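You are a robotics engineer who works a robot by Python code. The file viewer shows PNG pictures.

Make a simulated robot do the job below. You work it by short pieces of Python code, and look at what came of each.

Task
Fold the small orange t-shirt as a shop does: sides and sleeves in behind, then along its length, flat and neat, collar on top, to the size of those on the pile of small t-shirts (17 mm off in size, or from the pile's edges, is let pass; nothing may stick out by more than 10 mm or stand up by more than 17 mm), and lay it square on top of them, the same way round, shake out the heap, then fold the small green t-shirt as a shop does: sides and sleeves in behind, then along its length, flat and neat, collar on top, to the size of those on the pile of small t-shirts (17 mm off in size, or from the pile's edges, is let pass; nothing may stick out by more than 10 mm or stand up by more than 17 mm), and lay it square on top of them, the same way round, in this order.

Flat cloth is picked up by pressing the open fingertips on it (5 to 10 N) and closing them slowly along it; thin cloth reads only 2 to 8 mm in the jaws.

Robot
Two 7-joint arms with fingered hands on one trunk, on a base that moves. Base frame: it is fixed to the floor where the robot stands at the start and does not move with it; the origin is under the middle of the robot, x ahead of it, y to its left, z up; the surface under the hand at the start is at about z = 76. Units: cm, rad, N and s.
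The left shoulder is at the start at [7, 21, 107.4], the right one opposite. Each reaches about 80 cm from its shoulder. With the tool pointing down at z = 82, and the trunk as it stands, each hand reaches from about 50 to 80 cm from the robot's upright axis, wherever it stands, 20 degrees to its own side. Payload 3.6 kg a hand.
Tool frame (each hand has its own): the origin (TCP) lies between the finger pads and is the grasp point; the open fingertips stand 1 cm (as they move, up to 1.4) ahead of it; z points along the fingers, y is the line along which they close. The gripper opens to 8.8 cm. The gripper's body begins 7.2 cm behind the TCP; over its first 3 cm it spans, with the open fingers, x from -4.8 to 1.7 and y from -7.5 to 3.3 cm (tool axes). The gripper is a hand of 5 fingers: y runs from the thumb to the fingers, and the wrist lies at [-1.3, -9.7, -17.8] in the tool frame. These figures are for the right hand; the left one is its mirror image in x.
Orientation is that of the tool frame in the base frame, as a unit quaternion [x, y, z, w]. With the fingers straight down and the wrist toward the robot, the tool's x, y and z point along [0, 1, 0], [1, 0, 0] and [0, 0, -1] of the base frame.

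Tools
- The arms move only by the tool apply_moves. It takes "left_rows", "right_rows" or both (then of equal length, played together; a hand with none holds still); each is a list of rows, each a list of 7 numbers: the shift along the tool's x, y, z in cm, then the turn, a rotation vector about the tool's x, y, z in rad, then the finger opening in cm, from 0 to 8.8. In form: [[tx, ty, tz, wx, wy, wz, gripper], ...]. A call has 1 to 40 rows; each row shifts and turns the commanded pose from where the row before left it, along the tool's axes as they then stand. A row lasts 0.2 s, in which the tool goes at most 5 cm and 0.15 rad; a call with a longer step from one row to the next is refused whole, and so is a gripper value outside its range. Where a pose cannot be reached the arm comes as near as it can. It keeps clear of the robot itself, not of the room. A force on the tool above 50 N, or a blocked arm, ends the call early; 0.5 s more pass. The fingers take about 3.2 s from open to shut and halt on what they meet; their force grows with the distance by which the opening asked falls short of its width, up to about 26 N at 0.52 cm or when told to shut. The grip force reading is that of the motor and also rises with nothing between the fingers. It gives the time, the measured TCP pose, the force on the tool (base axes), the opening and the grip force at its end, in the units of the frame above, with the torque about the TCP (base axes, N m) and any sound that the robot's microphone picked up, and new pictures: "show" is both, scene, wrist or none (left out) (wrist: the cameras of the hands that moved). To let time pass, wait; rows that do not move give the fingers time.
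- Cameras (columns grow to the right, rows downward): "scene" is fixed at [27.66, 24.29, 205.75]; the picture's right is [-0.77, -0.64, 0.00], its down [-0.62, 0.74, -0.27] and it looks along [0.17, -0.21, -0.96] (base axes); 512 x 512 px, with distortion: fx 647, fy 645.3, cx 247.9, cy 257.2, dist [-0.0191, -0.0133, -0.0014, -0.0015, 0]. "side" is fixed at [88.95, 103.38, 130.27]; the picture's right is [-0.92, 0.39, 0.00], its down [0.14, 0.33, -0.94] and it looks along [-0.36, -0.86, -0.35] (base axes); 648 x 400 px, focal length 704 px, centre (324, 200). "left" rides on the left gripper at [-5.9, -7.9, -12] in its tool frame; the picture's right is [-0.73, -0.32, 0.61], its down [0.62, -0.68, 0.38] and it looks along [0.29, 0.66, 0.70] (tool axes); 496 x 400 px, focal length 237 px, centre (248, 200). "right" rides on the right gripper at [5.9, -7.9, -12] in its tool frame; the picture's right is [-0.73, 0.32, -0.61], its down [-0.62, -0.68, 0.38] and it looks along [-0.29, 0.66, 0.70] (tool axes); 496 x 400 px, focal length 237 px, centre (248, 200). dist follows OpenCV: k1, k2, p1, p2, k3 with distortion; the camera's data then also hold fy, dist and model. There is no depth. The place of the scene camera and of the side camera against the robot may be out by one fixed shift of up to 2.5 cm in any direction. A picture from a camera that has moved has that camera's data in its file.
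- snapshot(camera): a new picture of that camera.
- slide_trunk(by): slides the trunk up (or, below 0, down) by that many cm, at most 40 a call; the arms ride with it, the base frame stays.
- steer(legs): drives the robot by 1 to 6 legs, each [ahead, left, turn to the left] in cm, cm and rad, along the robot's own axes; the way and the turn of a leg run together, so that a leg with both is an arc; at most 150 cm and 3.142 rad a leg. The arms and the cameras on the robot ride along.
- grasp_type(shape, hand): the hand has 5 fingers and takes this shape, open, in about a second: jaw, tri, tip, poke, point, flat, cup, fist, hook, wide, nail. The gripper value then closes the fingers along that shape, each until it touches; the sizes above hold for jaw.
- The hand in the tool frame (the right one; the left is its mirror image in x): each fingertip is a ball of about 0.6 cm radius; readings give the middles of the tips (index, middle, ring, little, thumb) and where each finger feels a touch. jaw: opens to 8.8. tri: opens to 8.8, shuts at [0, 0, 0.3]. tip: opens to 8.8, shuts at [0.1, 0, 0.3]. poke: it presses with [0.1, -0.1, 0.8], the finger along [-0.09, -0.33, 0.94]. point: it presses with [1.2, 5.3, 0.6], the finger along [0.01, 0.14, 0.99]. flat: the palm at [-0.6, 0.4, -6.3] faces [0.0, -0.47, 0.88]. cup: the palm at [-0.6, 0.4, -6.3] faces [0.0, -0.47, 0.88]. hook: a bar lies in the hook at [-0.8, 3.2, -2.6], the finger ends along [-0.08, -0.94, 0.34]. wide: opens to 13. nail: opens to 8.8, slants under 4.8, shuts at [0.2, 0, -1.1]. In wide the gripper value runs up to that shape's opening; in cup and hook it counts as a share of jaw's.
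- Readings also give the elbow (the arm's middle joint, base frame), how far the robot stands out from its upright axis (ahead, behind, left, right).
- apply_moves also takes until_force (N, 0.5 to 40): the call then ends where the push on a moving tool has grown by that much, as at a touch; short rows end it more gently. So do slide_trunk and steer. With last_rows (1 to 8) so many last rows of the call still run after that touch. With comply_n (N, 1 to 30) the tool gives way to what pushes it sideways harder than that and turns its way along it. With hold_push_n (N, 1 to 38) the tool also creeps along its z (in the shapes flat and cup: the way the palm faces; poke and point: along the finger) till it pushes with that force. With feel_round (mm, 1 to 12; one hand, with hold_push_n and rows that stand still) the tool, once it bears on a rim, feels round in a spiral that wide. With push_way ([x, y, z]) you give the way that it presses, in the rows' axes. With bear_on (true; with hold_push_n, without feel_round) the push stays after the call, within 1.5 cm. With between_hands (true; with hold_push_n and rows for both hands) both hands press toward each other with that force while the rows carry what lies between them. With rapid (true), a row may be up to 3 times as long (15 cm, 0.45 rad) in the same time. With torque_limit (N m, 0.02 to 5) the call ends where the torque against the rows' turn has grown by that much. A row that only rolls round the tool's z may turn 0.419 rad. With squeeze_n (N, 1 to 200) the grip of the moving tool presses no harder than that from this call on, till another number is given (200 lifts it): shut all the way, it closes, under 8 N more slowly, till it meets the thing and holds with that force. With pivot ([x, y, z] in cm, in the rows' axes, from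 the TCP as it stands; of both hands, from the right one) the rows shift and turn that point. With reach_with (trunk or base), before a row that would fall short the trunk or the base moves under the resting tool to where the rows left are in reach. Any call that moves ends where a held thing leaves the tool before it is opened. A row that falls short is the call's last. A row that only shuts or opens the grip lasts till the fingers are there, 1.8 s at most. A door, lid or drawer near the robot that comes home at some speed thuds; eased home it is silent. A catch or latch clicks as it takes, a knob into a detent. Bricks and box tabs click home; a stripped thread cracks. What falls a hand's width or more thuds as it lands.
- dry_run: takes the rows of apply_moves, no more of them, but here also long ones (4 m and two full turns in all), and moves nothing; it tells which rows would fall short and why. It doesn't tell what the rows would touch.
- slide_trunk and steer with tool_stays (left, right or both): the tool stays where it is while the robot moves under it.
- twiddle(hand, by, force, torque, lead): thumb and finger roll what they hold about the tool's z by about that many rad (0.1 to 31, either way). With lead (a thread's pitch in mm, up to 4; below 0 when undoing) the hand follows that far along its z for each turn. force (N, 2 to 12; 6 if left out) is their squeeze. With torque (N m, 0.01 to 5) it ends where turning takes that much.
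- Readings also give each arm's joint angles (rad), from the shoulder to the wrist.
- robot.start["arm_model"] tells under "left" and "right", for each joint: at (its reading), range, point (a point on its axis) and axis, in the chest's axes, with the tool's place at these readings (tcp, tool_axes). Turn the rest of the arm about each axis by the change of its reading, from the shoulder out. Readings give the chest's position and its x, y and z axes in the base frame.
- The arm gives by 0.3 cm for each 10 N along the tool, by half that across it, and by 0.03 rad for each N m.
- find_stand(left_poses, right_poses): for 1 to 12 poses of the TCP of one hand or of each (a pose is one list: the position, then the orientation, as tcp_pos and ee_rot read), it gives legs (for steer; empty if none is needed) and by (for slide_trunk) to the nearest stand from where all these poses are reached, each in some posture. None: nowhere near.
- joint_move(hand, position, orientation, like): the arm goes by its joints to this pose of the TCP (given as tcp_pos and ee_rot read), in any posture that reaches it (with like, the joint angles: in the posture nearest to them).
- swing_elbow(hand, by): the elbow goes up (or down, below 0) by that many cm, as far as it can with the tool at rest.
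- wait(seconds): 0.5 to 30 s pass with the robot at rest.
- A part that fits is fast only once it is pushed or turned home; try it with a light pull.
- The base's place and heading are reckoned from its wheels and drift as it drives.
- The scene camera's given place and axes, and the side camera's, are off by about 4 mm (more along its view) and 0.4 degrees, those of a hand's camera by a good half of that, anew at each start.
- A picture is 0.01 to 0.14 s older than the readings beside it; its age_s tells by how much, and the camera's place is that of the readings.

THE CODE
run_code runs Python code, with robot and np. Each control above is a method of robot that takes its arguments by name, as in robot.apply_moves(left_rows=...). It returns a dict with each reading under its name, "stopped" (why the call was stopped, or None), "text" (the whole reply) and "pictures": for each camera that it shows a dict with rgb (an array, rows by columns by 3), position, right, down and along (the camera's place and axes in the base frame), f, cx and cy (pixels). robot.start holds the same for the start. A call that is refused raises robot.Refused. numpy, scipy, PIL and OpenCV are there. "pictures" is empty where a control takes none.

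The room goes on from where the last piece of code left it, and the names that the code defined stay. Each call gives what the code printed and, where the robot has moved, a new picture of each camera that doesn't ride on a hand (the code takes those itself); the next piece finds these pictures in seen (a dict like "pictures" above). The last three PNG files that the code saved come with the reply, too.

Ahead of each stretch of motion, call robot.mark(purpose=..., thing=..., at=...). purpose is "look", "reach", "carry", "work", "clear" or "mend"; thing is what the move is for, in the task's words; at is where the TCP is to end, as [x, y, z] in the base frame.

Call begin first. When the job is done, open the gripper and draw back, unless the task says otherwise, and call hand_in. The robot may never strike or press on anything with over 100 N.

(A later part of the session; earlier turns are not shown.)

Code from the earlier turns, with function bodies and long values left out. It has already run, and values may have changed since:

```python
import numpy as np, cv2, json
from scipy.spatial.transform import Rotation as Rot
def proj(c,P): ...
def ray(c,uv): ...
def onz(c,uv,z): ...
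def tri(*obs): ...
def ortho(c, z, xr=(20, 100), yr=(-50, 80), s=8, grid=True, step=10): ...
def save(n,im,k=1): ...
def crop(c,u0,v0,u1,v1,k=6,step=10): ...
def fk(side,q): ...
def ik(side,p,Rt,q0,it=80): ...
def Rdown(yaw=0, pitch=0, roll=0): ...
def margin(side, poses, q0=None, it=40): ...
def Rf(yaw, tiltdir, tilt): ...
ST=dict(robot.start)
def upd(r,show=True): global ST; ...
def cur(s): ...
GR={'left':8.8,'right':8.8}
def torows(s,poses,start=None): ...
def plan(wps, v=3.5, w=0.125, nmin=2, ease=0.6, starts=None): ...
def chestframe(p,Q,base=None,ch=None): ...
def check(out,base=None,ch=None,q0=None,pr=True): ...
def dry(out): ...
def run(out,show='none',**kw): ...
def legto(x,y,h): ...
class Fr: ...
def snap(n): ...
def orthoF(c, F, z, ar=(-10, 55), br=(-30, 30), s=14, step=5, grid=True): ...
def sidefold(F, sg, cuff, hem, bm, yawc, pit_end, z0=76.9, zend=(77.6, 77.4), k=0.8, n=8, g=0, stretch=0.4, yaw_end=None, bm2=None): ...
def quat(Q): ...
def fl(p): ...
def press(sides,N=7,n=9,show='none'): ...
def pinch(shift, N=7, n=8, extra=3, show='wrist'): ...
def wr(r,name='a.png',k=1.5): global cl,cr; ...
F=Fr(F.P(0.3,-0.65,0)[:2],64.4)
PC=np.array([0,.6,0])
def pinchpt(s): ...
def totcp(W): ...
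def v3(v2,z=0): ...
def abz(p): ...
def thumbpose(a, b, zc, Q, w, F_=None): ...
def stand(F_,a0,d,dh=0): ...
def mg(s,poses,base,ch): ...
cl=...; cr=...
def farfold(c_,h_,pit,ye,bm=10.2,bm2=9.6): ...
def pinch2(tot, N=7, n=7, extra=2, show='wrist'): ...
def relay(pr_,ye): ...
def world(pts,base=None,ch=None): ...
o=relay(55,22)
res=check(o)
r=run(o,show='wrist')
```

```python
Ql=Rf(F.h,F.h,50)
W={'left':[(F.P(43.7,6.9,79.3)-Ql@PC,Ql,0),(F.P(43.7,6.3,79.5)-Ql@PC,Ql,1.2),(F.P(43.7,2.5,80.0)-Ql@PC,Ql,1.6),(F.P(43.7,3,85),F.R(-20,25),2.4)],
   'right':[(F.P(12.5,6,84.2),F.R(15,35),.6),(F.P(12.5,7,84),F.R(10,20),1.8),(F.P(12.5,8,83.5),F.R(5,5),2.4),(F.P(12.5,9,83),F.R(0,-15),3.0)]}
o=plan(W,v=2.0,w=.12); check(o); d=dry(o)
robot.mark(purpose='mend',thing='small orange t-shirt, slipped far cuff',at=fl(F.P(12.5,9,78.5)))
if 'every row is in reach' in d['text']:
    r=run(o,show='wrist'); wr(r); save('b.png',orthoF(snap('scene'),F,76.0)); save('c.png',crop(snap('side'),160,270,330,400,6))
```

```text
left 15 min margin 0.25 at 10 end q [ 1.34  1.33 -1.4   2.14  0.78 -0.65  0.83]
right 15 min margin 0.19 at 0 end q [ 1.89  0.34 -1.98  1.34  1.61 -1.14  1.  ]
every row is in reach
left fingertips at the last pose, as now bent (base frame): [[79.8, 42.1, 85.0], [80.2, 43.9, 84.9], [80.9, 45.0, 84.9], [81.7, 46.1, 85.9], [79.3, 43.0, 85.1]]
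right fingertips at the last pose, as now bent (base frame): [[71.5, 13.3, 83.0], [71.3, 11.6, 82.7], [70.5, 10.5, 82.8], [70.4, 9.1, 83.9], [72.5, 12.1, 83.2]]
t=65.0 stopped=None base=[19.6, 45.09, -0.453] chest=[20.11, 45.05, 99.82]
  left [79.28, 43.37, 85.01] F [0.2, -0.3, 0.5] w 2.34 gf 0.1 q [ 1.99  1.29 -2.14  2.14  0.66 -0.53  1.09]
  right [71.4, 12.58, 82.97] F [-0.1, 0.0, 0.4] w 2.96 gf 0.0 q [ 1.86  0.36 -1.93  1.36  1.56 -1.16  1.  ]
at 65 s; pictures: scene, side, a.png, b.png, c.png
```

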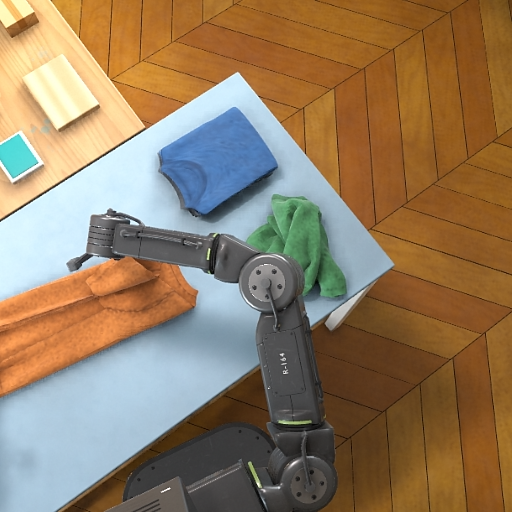

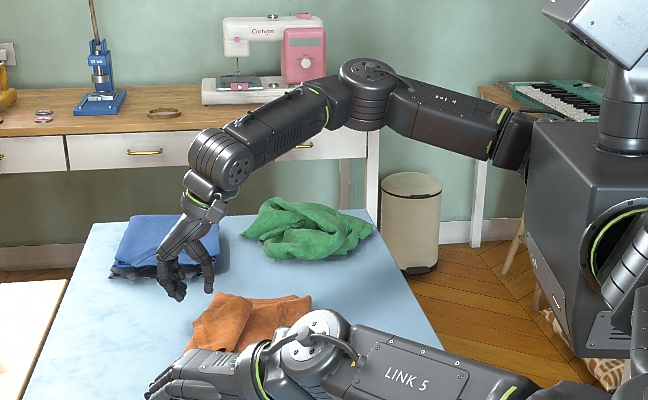

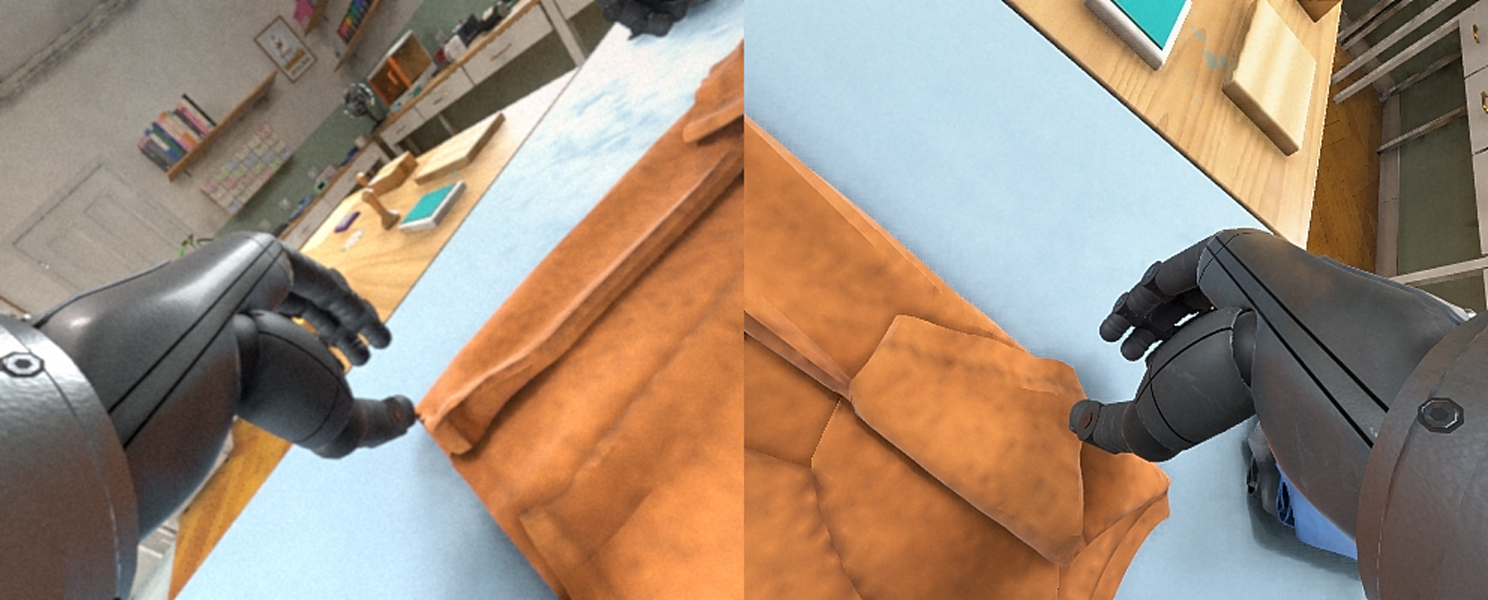

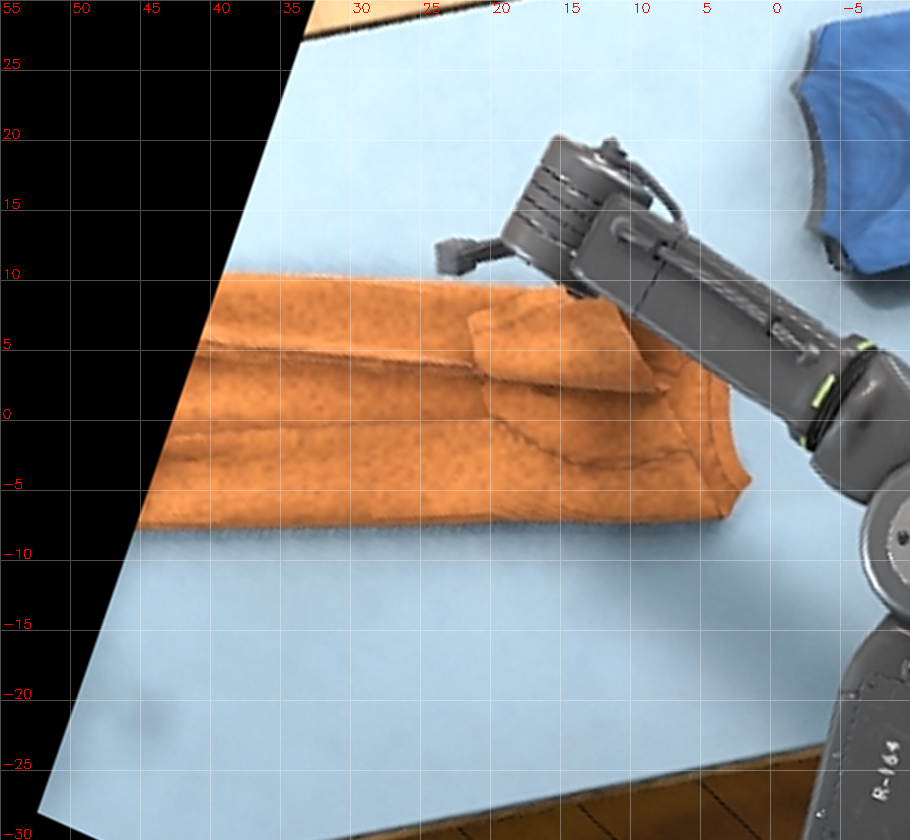

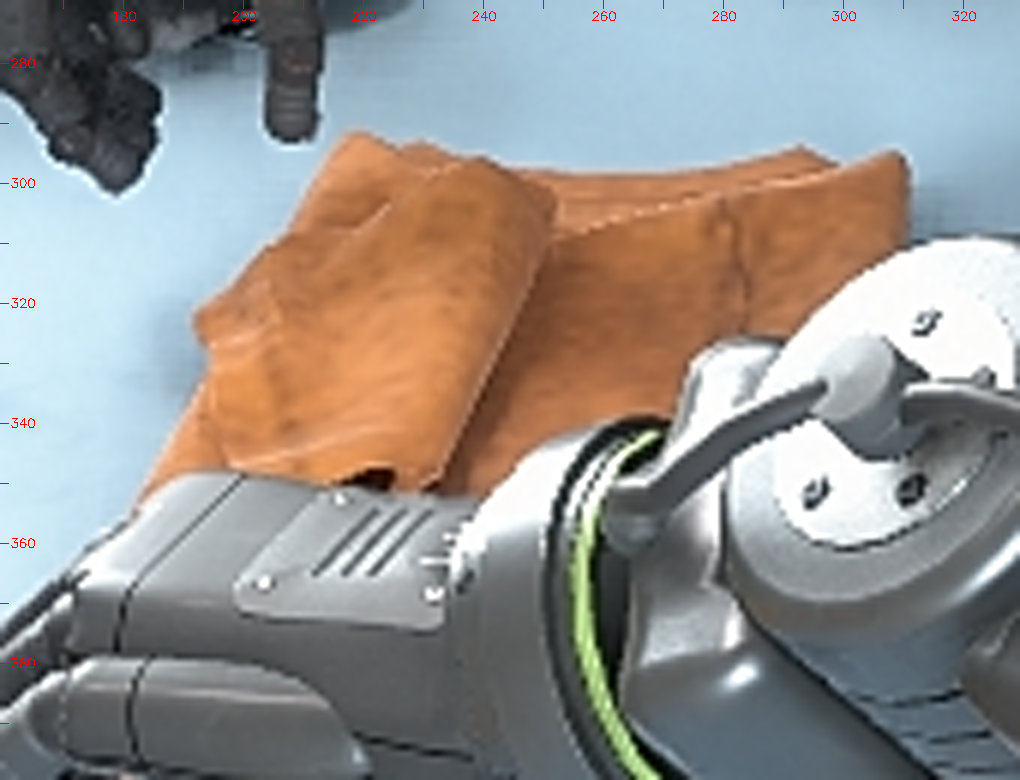

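```python
Dn=seen['side']
p,e=tri((cr,(218,244)),(Dn,(192,323))); print(abz(p),e)
p,e=tri((cr,(212,377)),(Dn,(250,301))); print(abz(p),e)
save('a.png',orthoF(cr,F,77.5,(0,26),(-6,14),35,2)); save('b.png',orthoF(cl,F,77.3,(24,50),(-8,14),35,2)); save('c.png',crop(cl,250,170,400,340,5))
```

```text
[11.55  9.99 76.08] [0.24016053704942208, 0.24016053704941354]
[ 6.78  1.54 77.43] [0.1987013526112193, 0.19870135261124455]
at 65 s; pictures: a.png, b.png, c.png
```

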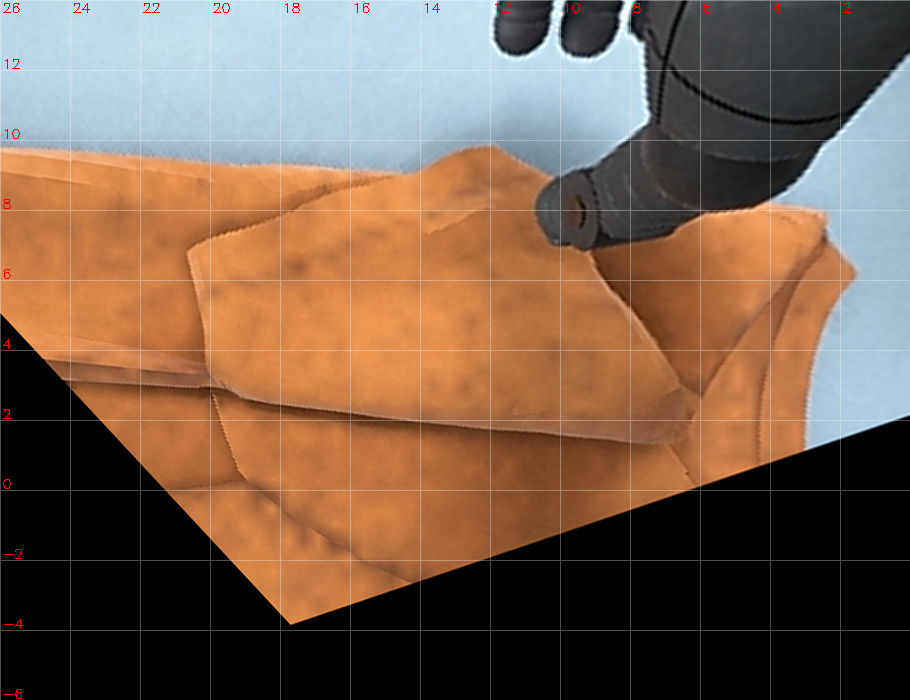

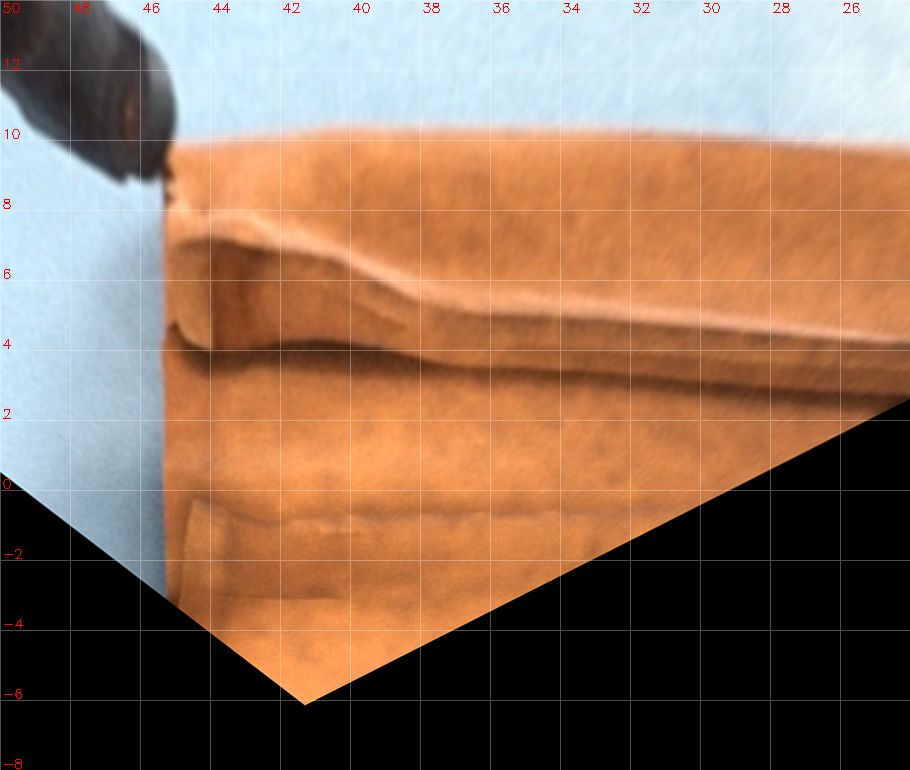

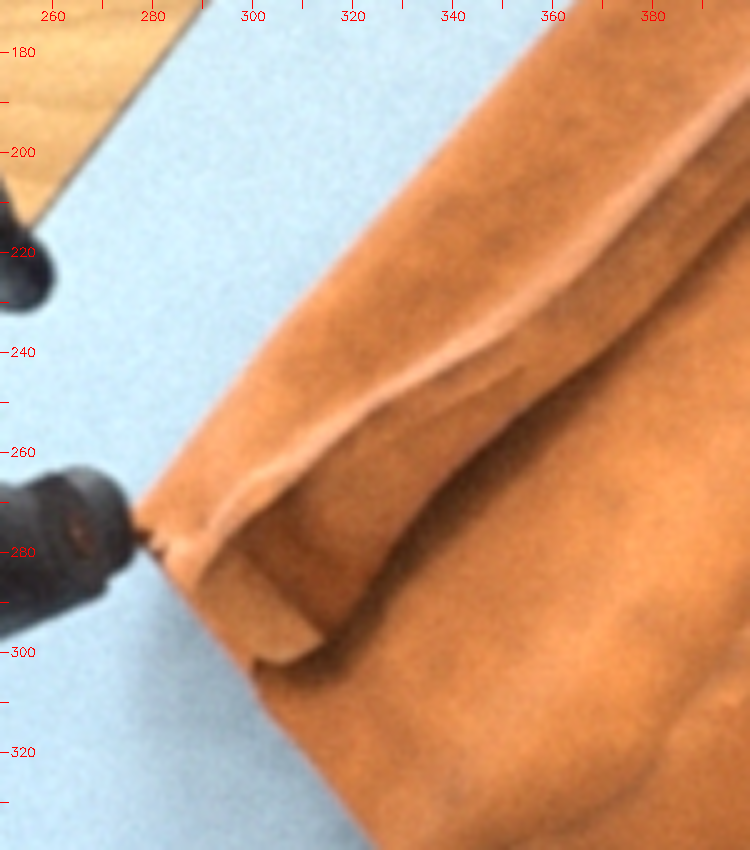

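```python
def fingerpose(a,b,zc,Q,w,F_=None):
    F_=F_ or F
    return F_.P(a,b,zc)-Q@np.array([0,(w/2+.6),.3])
Q=F.R(0,-22); w=3.0
W={'right':[(fingerpose(12.2,11.6,78.5,Q,w),Q,w),(fingerpose(12.2,11.3,76.75,Q,w),Q,w),(fingerpose(12.2,9.8,76.8,Q,w),Q,w),(fingerpose(12.2,9.0,77.9,Q,w),Q,w)]}
o=plan(W,v=1.2); check(o); r=run(o,show='wrist'); wr(r,'c.png',2)
p,Q=cur('right'); print(abz(p))
```

```text
right 9 min margin 0.26 at 3 end q [ 1.81  0.33 -2.    1.32  1.67 -1.15  0.96]
t=67.3 stopped=None base=[19.6, 45.09, -0.453] chest=[20.1, 45.05, 99.82]
  left [79.28, 43.38, 85.01] F [0.0, -0.5, 0.4] w 2.34 gf 0.0 q [ 1.99  1.29 -2.14  2.14  0.66 -0.53  1.09]
  right [69.42, 13.16, 78.9] F [0.3, -0.1, -0.1] w 2.99 gf 0.0 q [ 1.77  0.37 -1.92  1.34  1.6  -1.2   0.98]
[12.19  7.15 78.9 ]
at 67 s; pictures: scene, side, c.png
```

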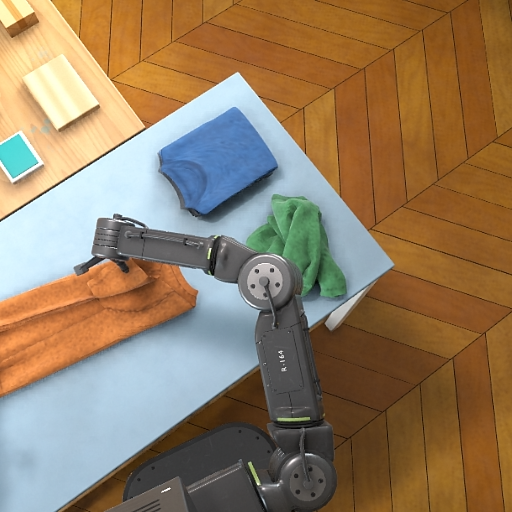

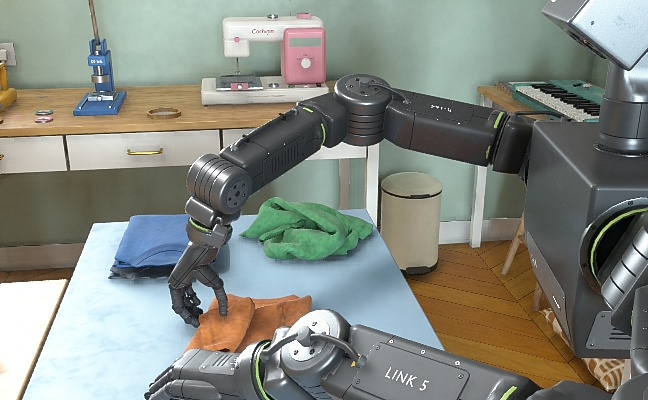

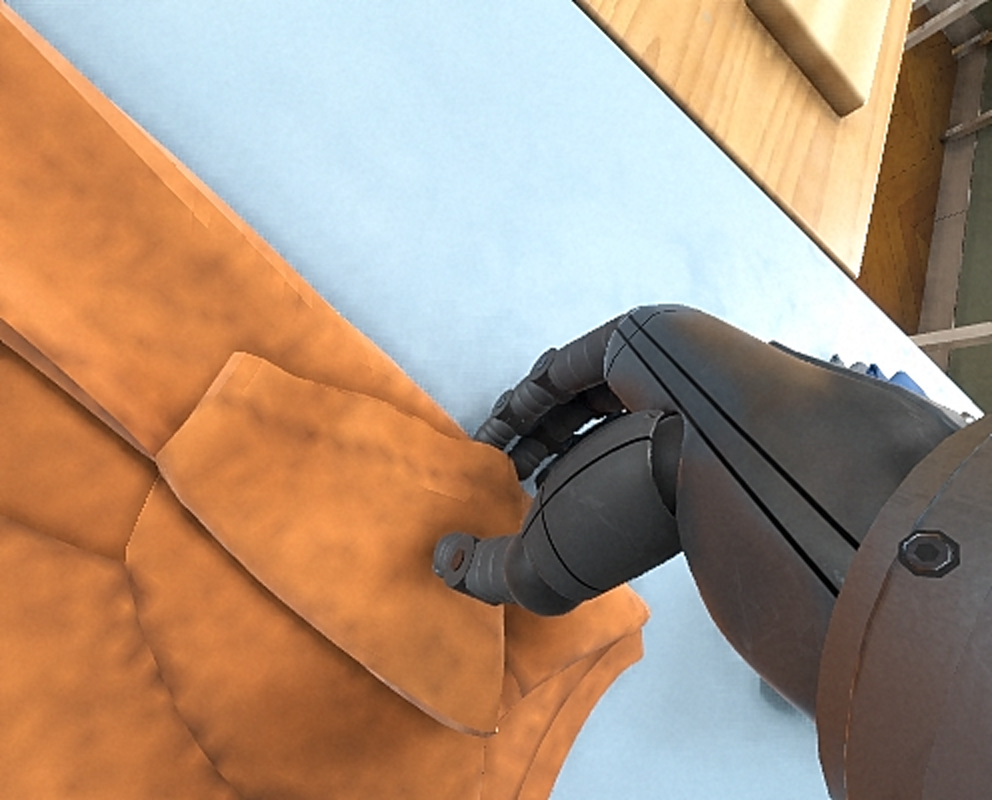

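```python
def shut(sides,n=6,extra=2,show='wrist',d=None,**kw):
    rows={}
    for s in sides:
        w=GR[s]; dd=np.zeros(3) if d is None else cur(s)[1].T@np.array(d[s])/n
        rows[s+'_rows']=[fl(dd)+[0,0,0,float(w*(1-(i+1)/n))] for i in range(n)]+[[0]*7]*extra; GR[s]=0
    return upd(robot.apply_moves(**rows,show=show,**kw))
r=shut(['right'],d={'right':[0,0,-.2]}); wr(r,'c.png',2); print(ST['right_fingertips'])
W={'right':[(F.P(12.0,10.5,84),F.R(0,-15),0),(F.P(11.5,10.5,88.5),F.R(3,-3),0),(F.P(11.2,4.5,88),F.R(8,12),0),(F.P(11.0,-0.5,83.5),F.R(12,24),0),(F.P(11.0,-2.5,79.5),F.R(14,28),0)]}
o=plan(totcp(W),v=2.2,w=.1); check(o); d=dry(o)
if 'every row is in reach' in d['text']:
    r=run(o,show='wrist'); wr(r,'a.png',2); save('b.png',orthoF(snap('scene'),F,76.0))
```

```text
t=70.0 stopped=None base=[19.6, 45.09, -0.453] chest=[20.1, 45.05, 99.82]
  left [79.28, 43.37, 85.01] F [0.1, -0.2, 0.6] w 2.34 gf 0.0 q [ 1.99  1.29 -2.14  2.14  0.66 -0.53  1.09]
  right [69.46, 13.16, 78.82] F [0.4, 0.0, -0.1] w 0.23 gf 26.1 q [ 1.77  0.36 -1.92  1.33  1.6  -1.2   0.98]
[[0.7, 1.09, 0.45], [-0.94, -0.1, -0.09], [-2.28, 0.29, 0.0], [-3.65, 0.4, -0.95], [0.5, 0.34, -0.24]]
right 15 min margin 0.14 at 14 end q [ 1.54  0.83 -1.92  2.37  0.1  -1.25  1.69]
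every row is in reach
right fingertips at the last pose, as now bent (base frame): [[60.9, 16.9, 79.3], [59.4, 15.6, 79.2], [59.4, 14.2, 79.2], [58.8, 13.0, 80.2], [60.0, 16.8, 79.6]]
t=73.6 stopped=None base=[19.6, 45.09, -0.453] chest=[20.04, 45.04, 99.5]
  left [79.26, 43.34, 85.03] F [0.2, -0.4, 0.1] w 2.34 gf 0.0 q [ 2.    1.29 -2.14  2.14  0.67 -0.53  1.07]
  right [59.63, 16.44, 79.13] F [0.5, 0.6, -0.4] w 0.13 gf 26.2 q [ 1.75  0.78 -2.13  2.38  0.12 -1.24  1.86]
at 74 s; pictures: scene, side, c.png, a.png, b.png
```

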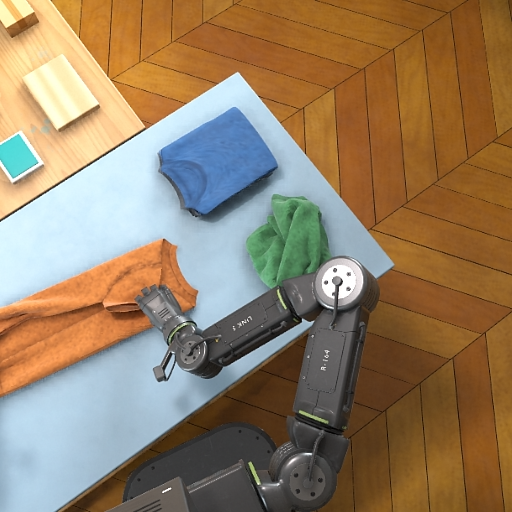

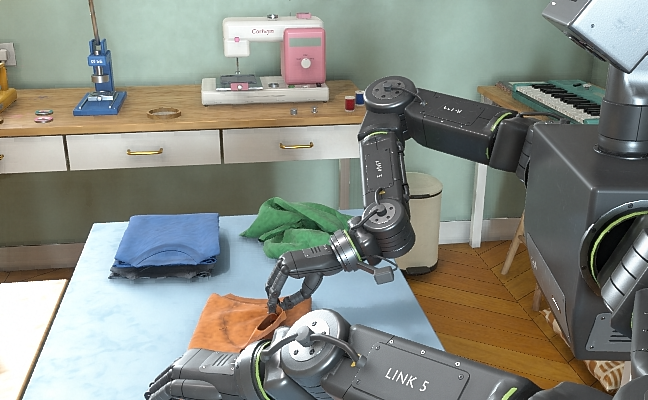

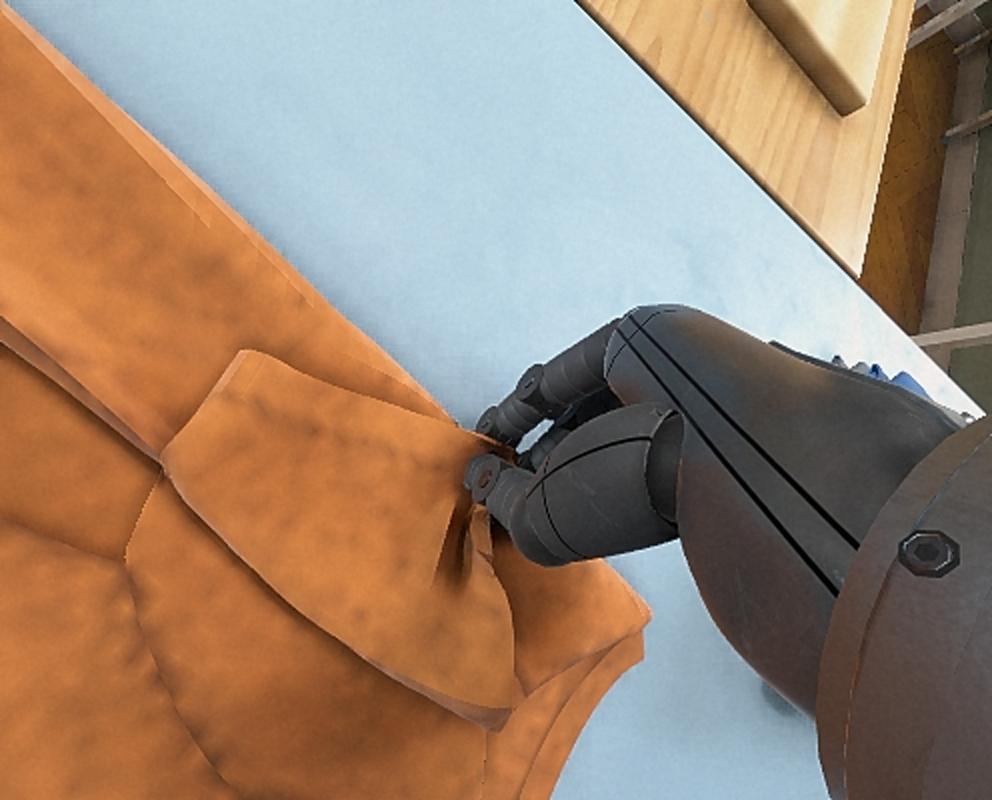

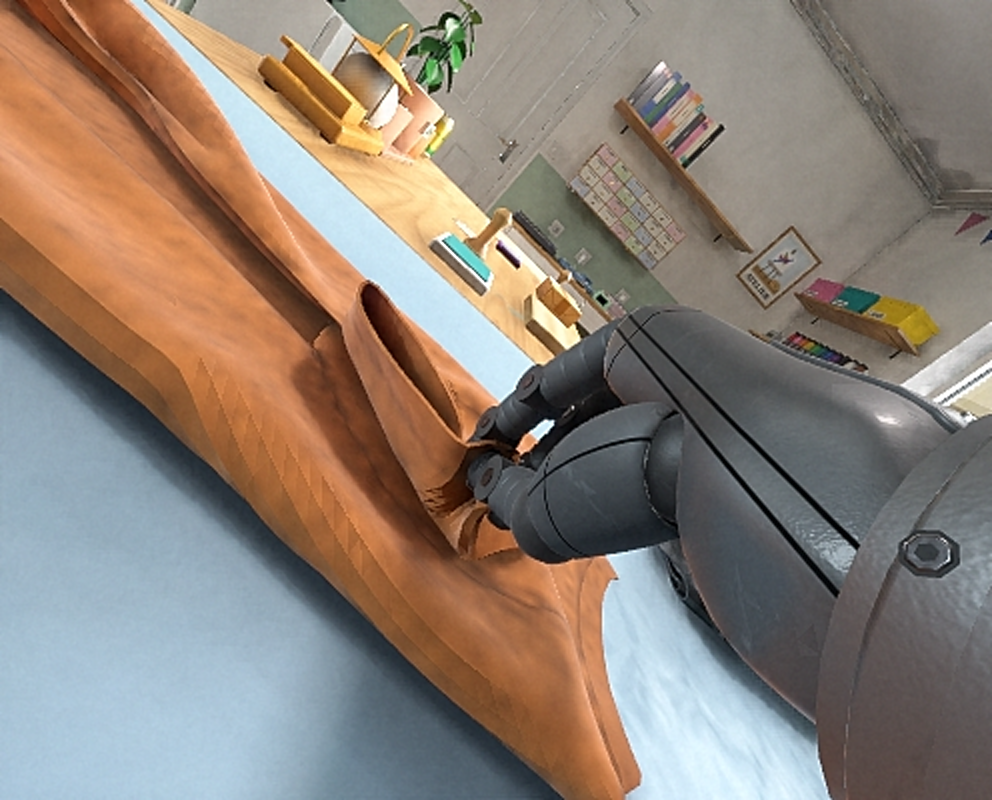

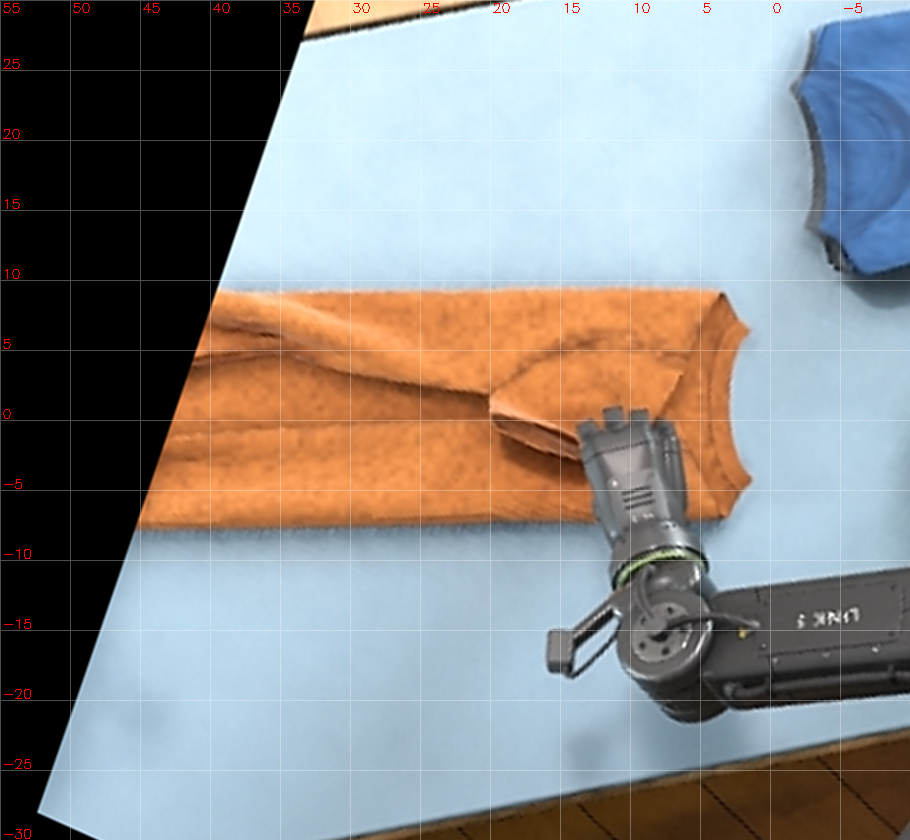

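```python
cl=snap('left'); save('a.png',cl['rgb'],2); save('b.png',orthoF(cl,F,77.3,(20,50),(-8,14),33,2)); save('c.png',crop(seen['scene'],0,270,130,400,7))
```

```text
at 74 s; pictures: a.png, b.png, c.png
```

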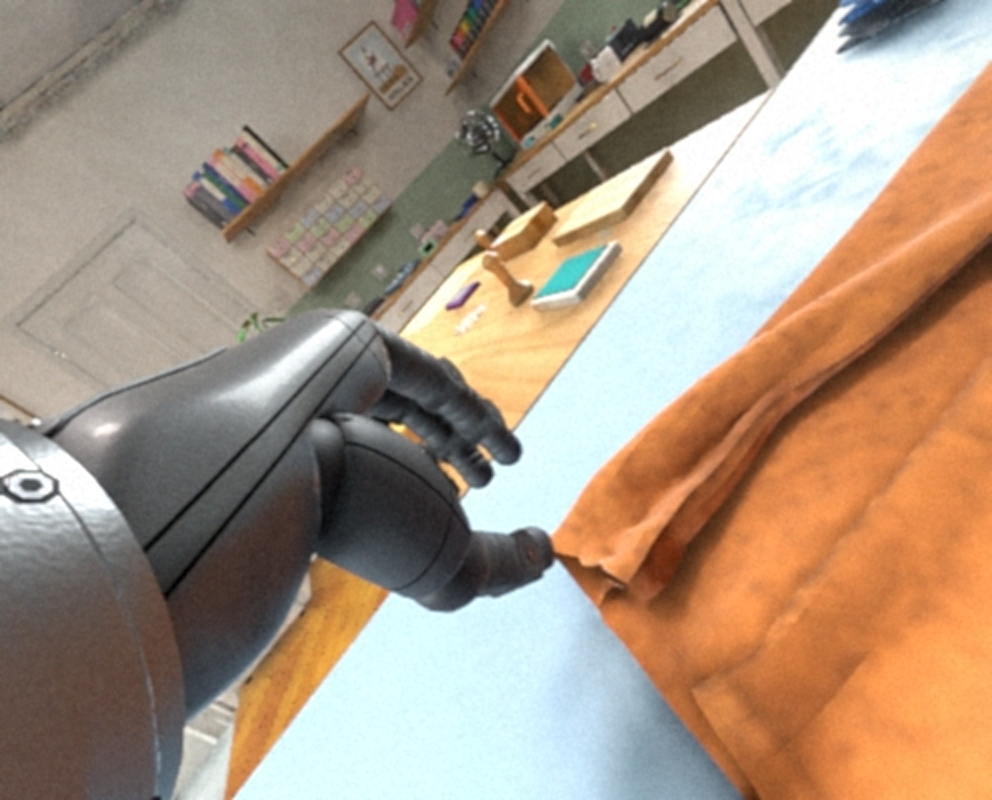

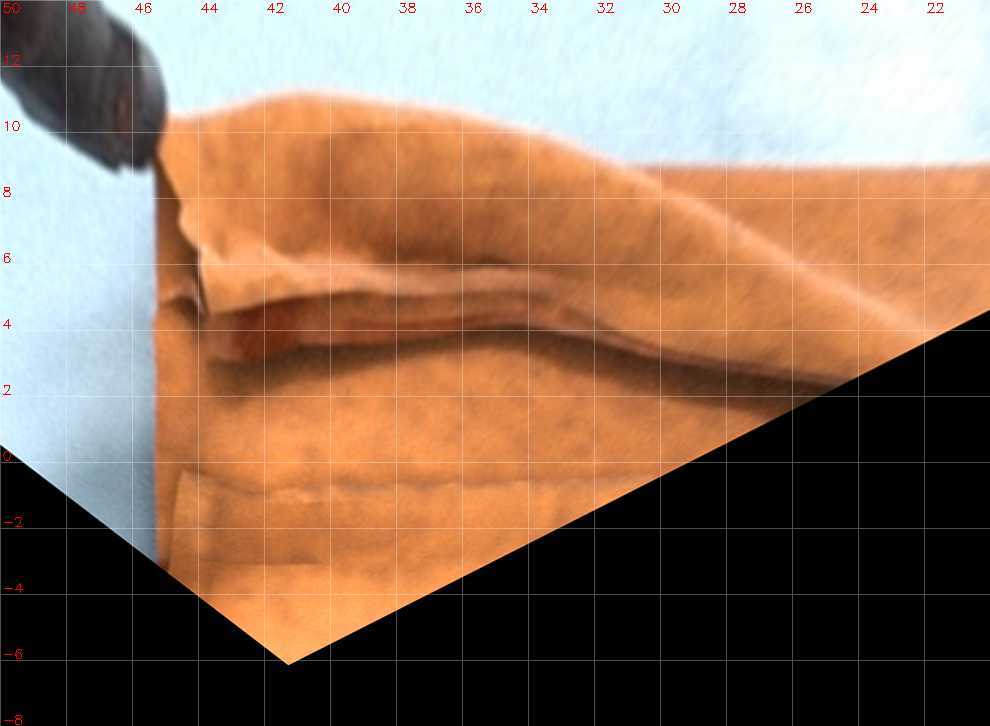

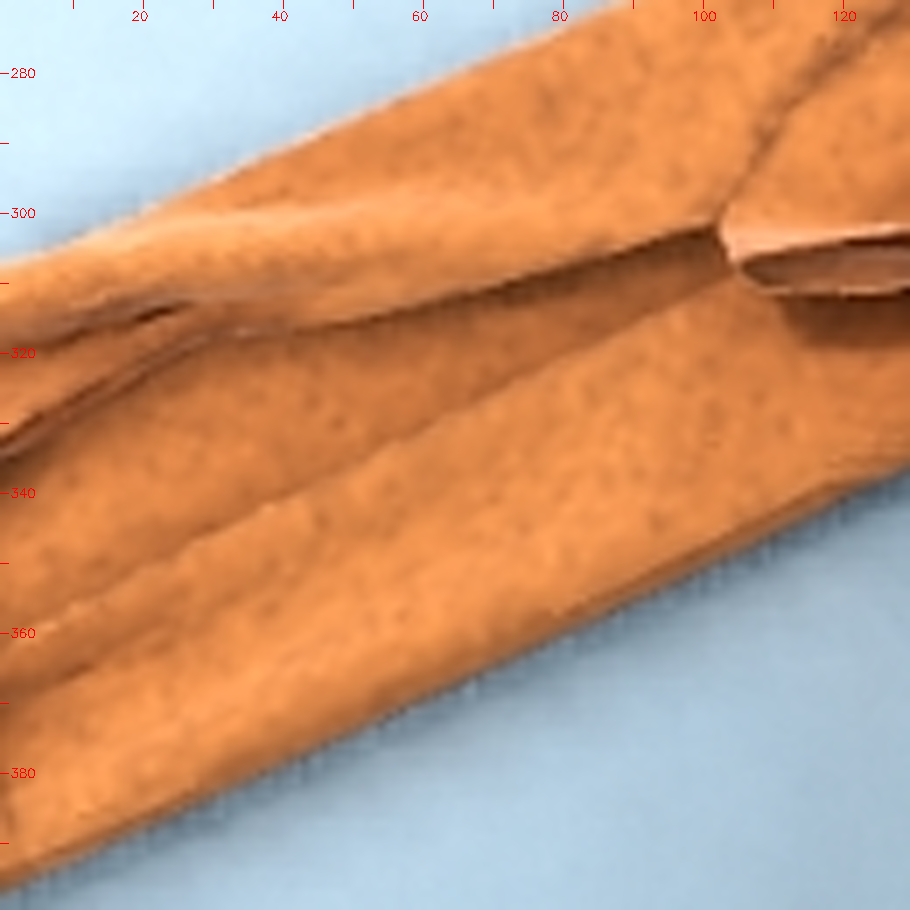

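```python
Ql=F.R(0,-6); wl=6.0
def fp(a,b,z,Q,w): return (fingerpose(a,b,z,Q,w),Q,w)
W={'left':[fp(40,9.8,83,Ql,wl),fp(39.5,9.5,78.7,Ql,wl),fp(39.5,4.6,78.5,Ql,wl),fp(39.5,2.6,78.0,Ql,wl),fp(39.5,2.4,77.25,Ql,wl)],
   'right':[fp(11.5,-2.0,79.6,F.R(12,12),0.0),fp(11.6,-2.2,79.5,F.R(10,5),2.0),fp(11.8,-4.2,79.1,F.R(10,0),2.6),fp(12,-5.2,78.6,F.R(10,-3),2.6),fp(12,-5.3,77.8,F.R(10,-3),2.6)]}
o=plan(W,v=1.5,w=.1); res=check(o); d=dry(o)
if 'every row is in reach' in d['text']:
    robot.mark(purpose='mend',thing='small orange t-shirt, lay the far flap and cuff flat',at=fl(o['left'][-1][0]))
    r=run(o,show='wrist'); wr(r); save('b.png',orthoF(snap('scene'),F,76.0))
```

```text
left 18 min margin 0.28 at 16 end q [ 1.79  0.98 -1.94  2.08  1.07 -1.13  1.25]
right 18 min margin 0.15 at 0 end q [ 1.9   0.65 -2.04  2.26  0.97 -1.15  1.61]
every row is in reach
left fingertips at the last pose, as now bent (base frame): [[75.2, 40.2, 77.4], [75.8, 41.4, 77.4], [76.4, 42.7, 77.6], [77.3, 43.7, 78.6], [72.2, 42.2, 77.8]]
right fingertips at the last pose, as now bent (base frame): [[57.6, 19.3, 77.7], [56.0, 18.1, 78.3], [55.8, 16.7, 78.2], [55.7, 15.3, 79.2], [56.9, 19.1, 78.5]]
t=78.5 stopped=None base=[19.6, 45.09, -0.453] chest=[20.04, 45.0, 99.51]
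  left [73.79, 41.37, 77.91] F [0.4, -0.7, 2.6] w 5.85 gf 0.1 q [ 1.97  0.93 -2.15  2.08  1.09 -1.03  1.31]
  right [56.3, 18.84, 78.19] F [0.4, -0.1, 0.4] w 2.37 gf 0.0 q [ 1.93  0.65 -2.07  2.27  0.97 -1.14  1.63]
at 79 s; pictures: scene, side, a.png, b.png
```

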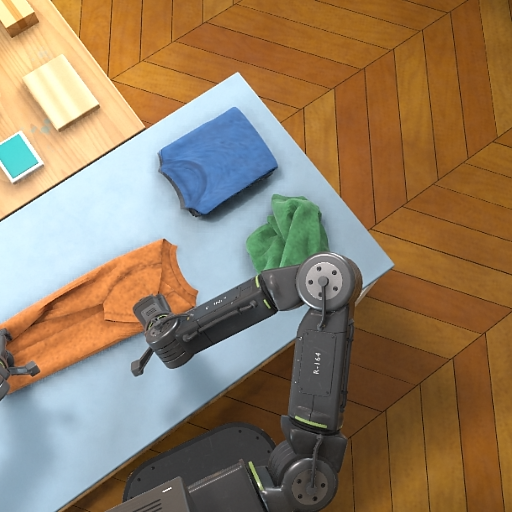

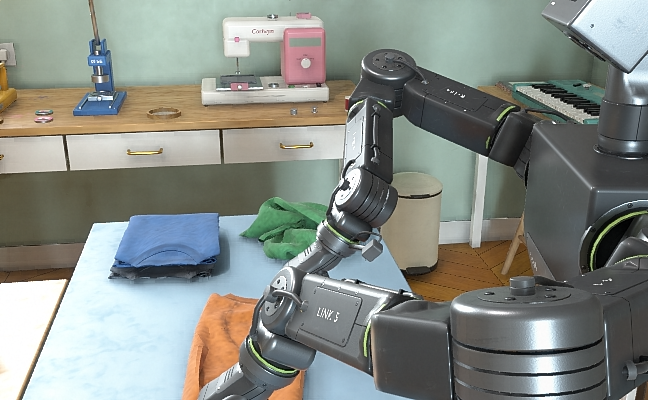

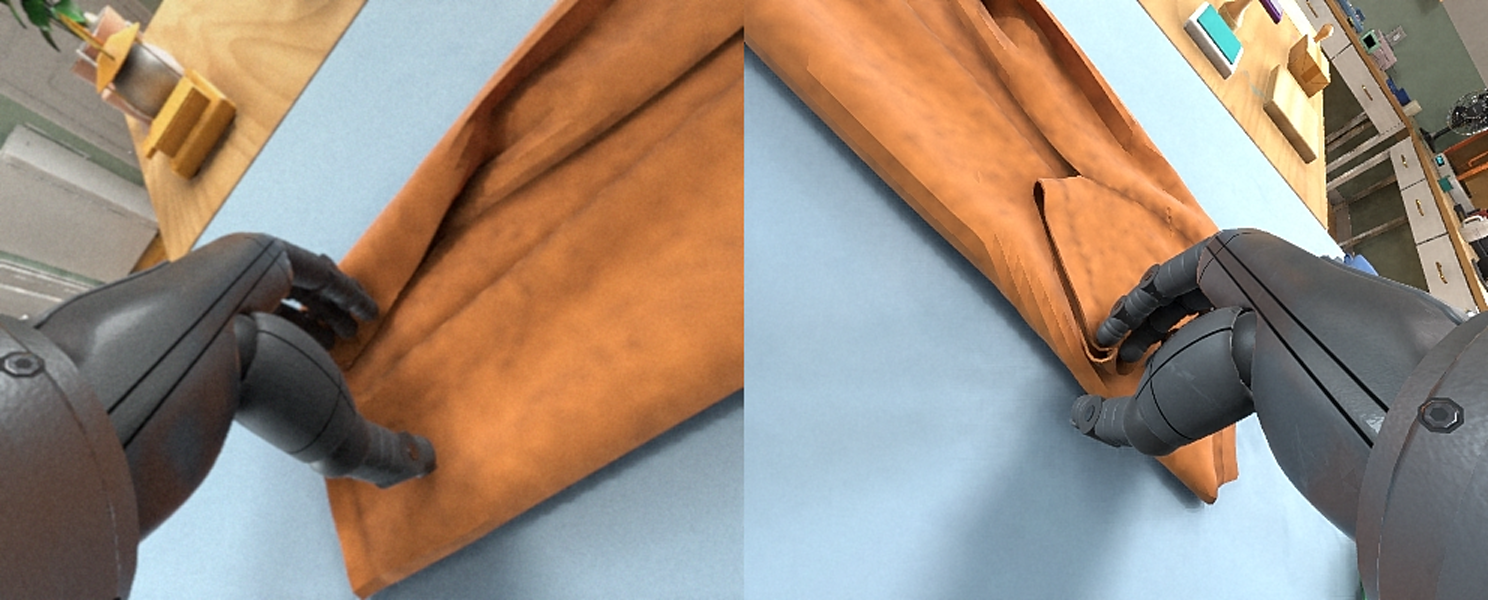

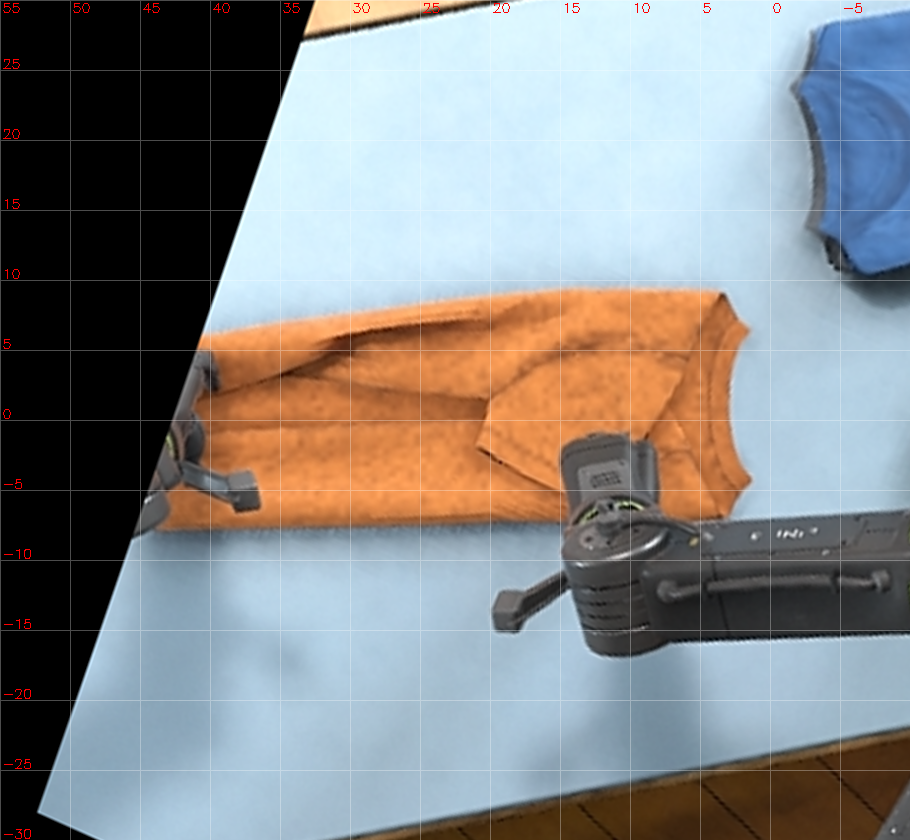

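```python
W={'left':[fp(39.5,2.6,77.9,Ql,wl),fp(39.5,4.6,78.2,Ql,wl),fp(39.5,8.0,78.4,Ql,wl),fp(40,10,80,Ql,wl),(F.P(46,6,85),F.R(-35,0),4.0)],
   'right':[fp(12,-5.3,79.0,F.R(10,-3),2.6),fp(12,-5.2,81,F.R(12,-3),2.6),fp(13,-4.5,83,F.R(15,-3),2.6),fp(14,-4,85,F.R(20,-3),2.6),(F.P(17,-5,87),F.R(35,0),3.0)]}
o=plan(W,v=1.8,w=.12); res=check(o); d=dry(o)
if 'every row is in reach' in d['text']:
    r=run(o,show='wrist'); wr(r); save('b.png',orthoF(snap('scene'),F,76.0)); save('c.png',orthoF(cl,F,77,(26,50),(-9,14),36,2))
```

```text
left 13 min margin 0.29 at 1 end q [ 1.69  1.08 -1.63  1.65  1.65 -0.97 -0.04]
right 13 min margin 0.25 at 1 end q [ 1.93  0.64 -1.8   2.1   1.29 -1.01  0.99]
every row is in reach
left fingertips at the last pose, as now bent (base frame): [[84.4, 40.8, 84.6], [85.6, 41.5, 84.6], [86.8, 42.1, 84.8], [87.7, 42.9, 85.9], [81.2, 47.4, 84.7]]
right fingertips at the last pose, as now bent (base frame): [[62.3, 23.6, 86.6], [62.6, 22.2, 86.6], [62.8, 20.8, 87.0], [63.2, 19.6, 88.0], [58.7, 22.5, 86.7]]
t=81.9 stopped=None base=[19.6, 45.09, -0.453] chest=[20.08, 45.03, 99.42]
  left [83.01, 44.21, 84.96] F [0.0, -0.4, -0.4] w 4.03 gf 0.1 q [ 1.94  1.05 -1.96  1.66  1.77 -0.85 -0.05]
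  right [60.61, 22.78, 87.0] F [-0.2, -0.5, 0.4] w 2.73 gf 0.1 q [ 2.06  0.61 -1.92  2.11  1.32 -0.92  1.03]
at 82 s; pictures: scene, side, a.png, b.png, c.png
```

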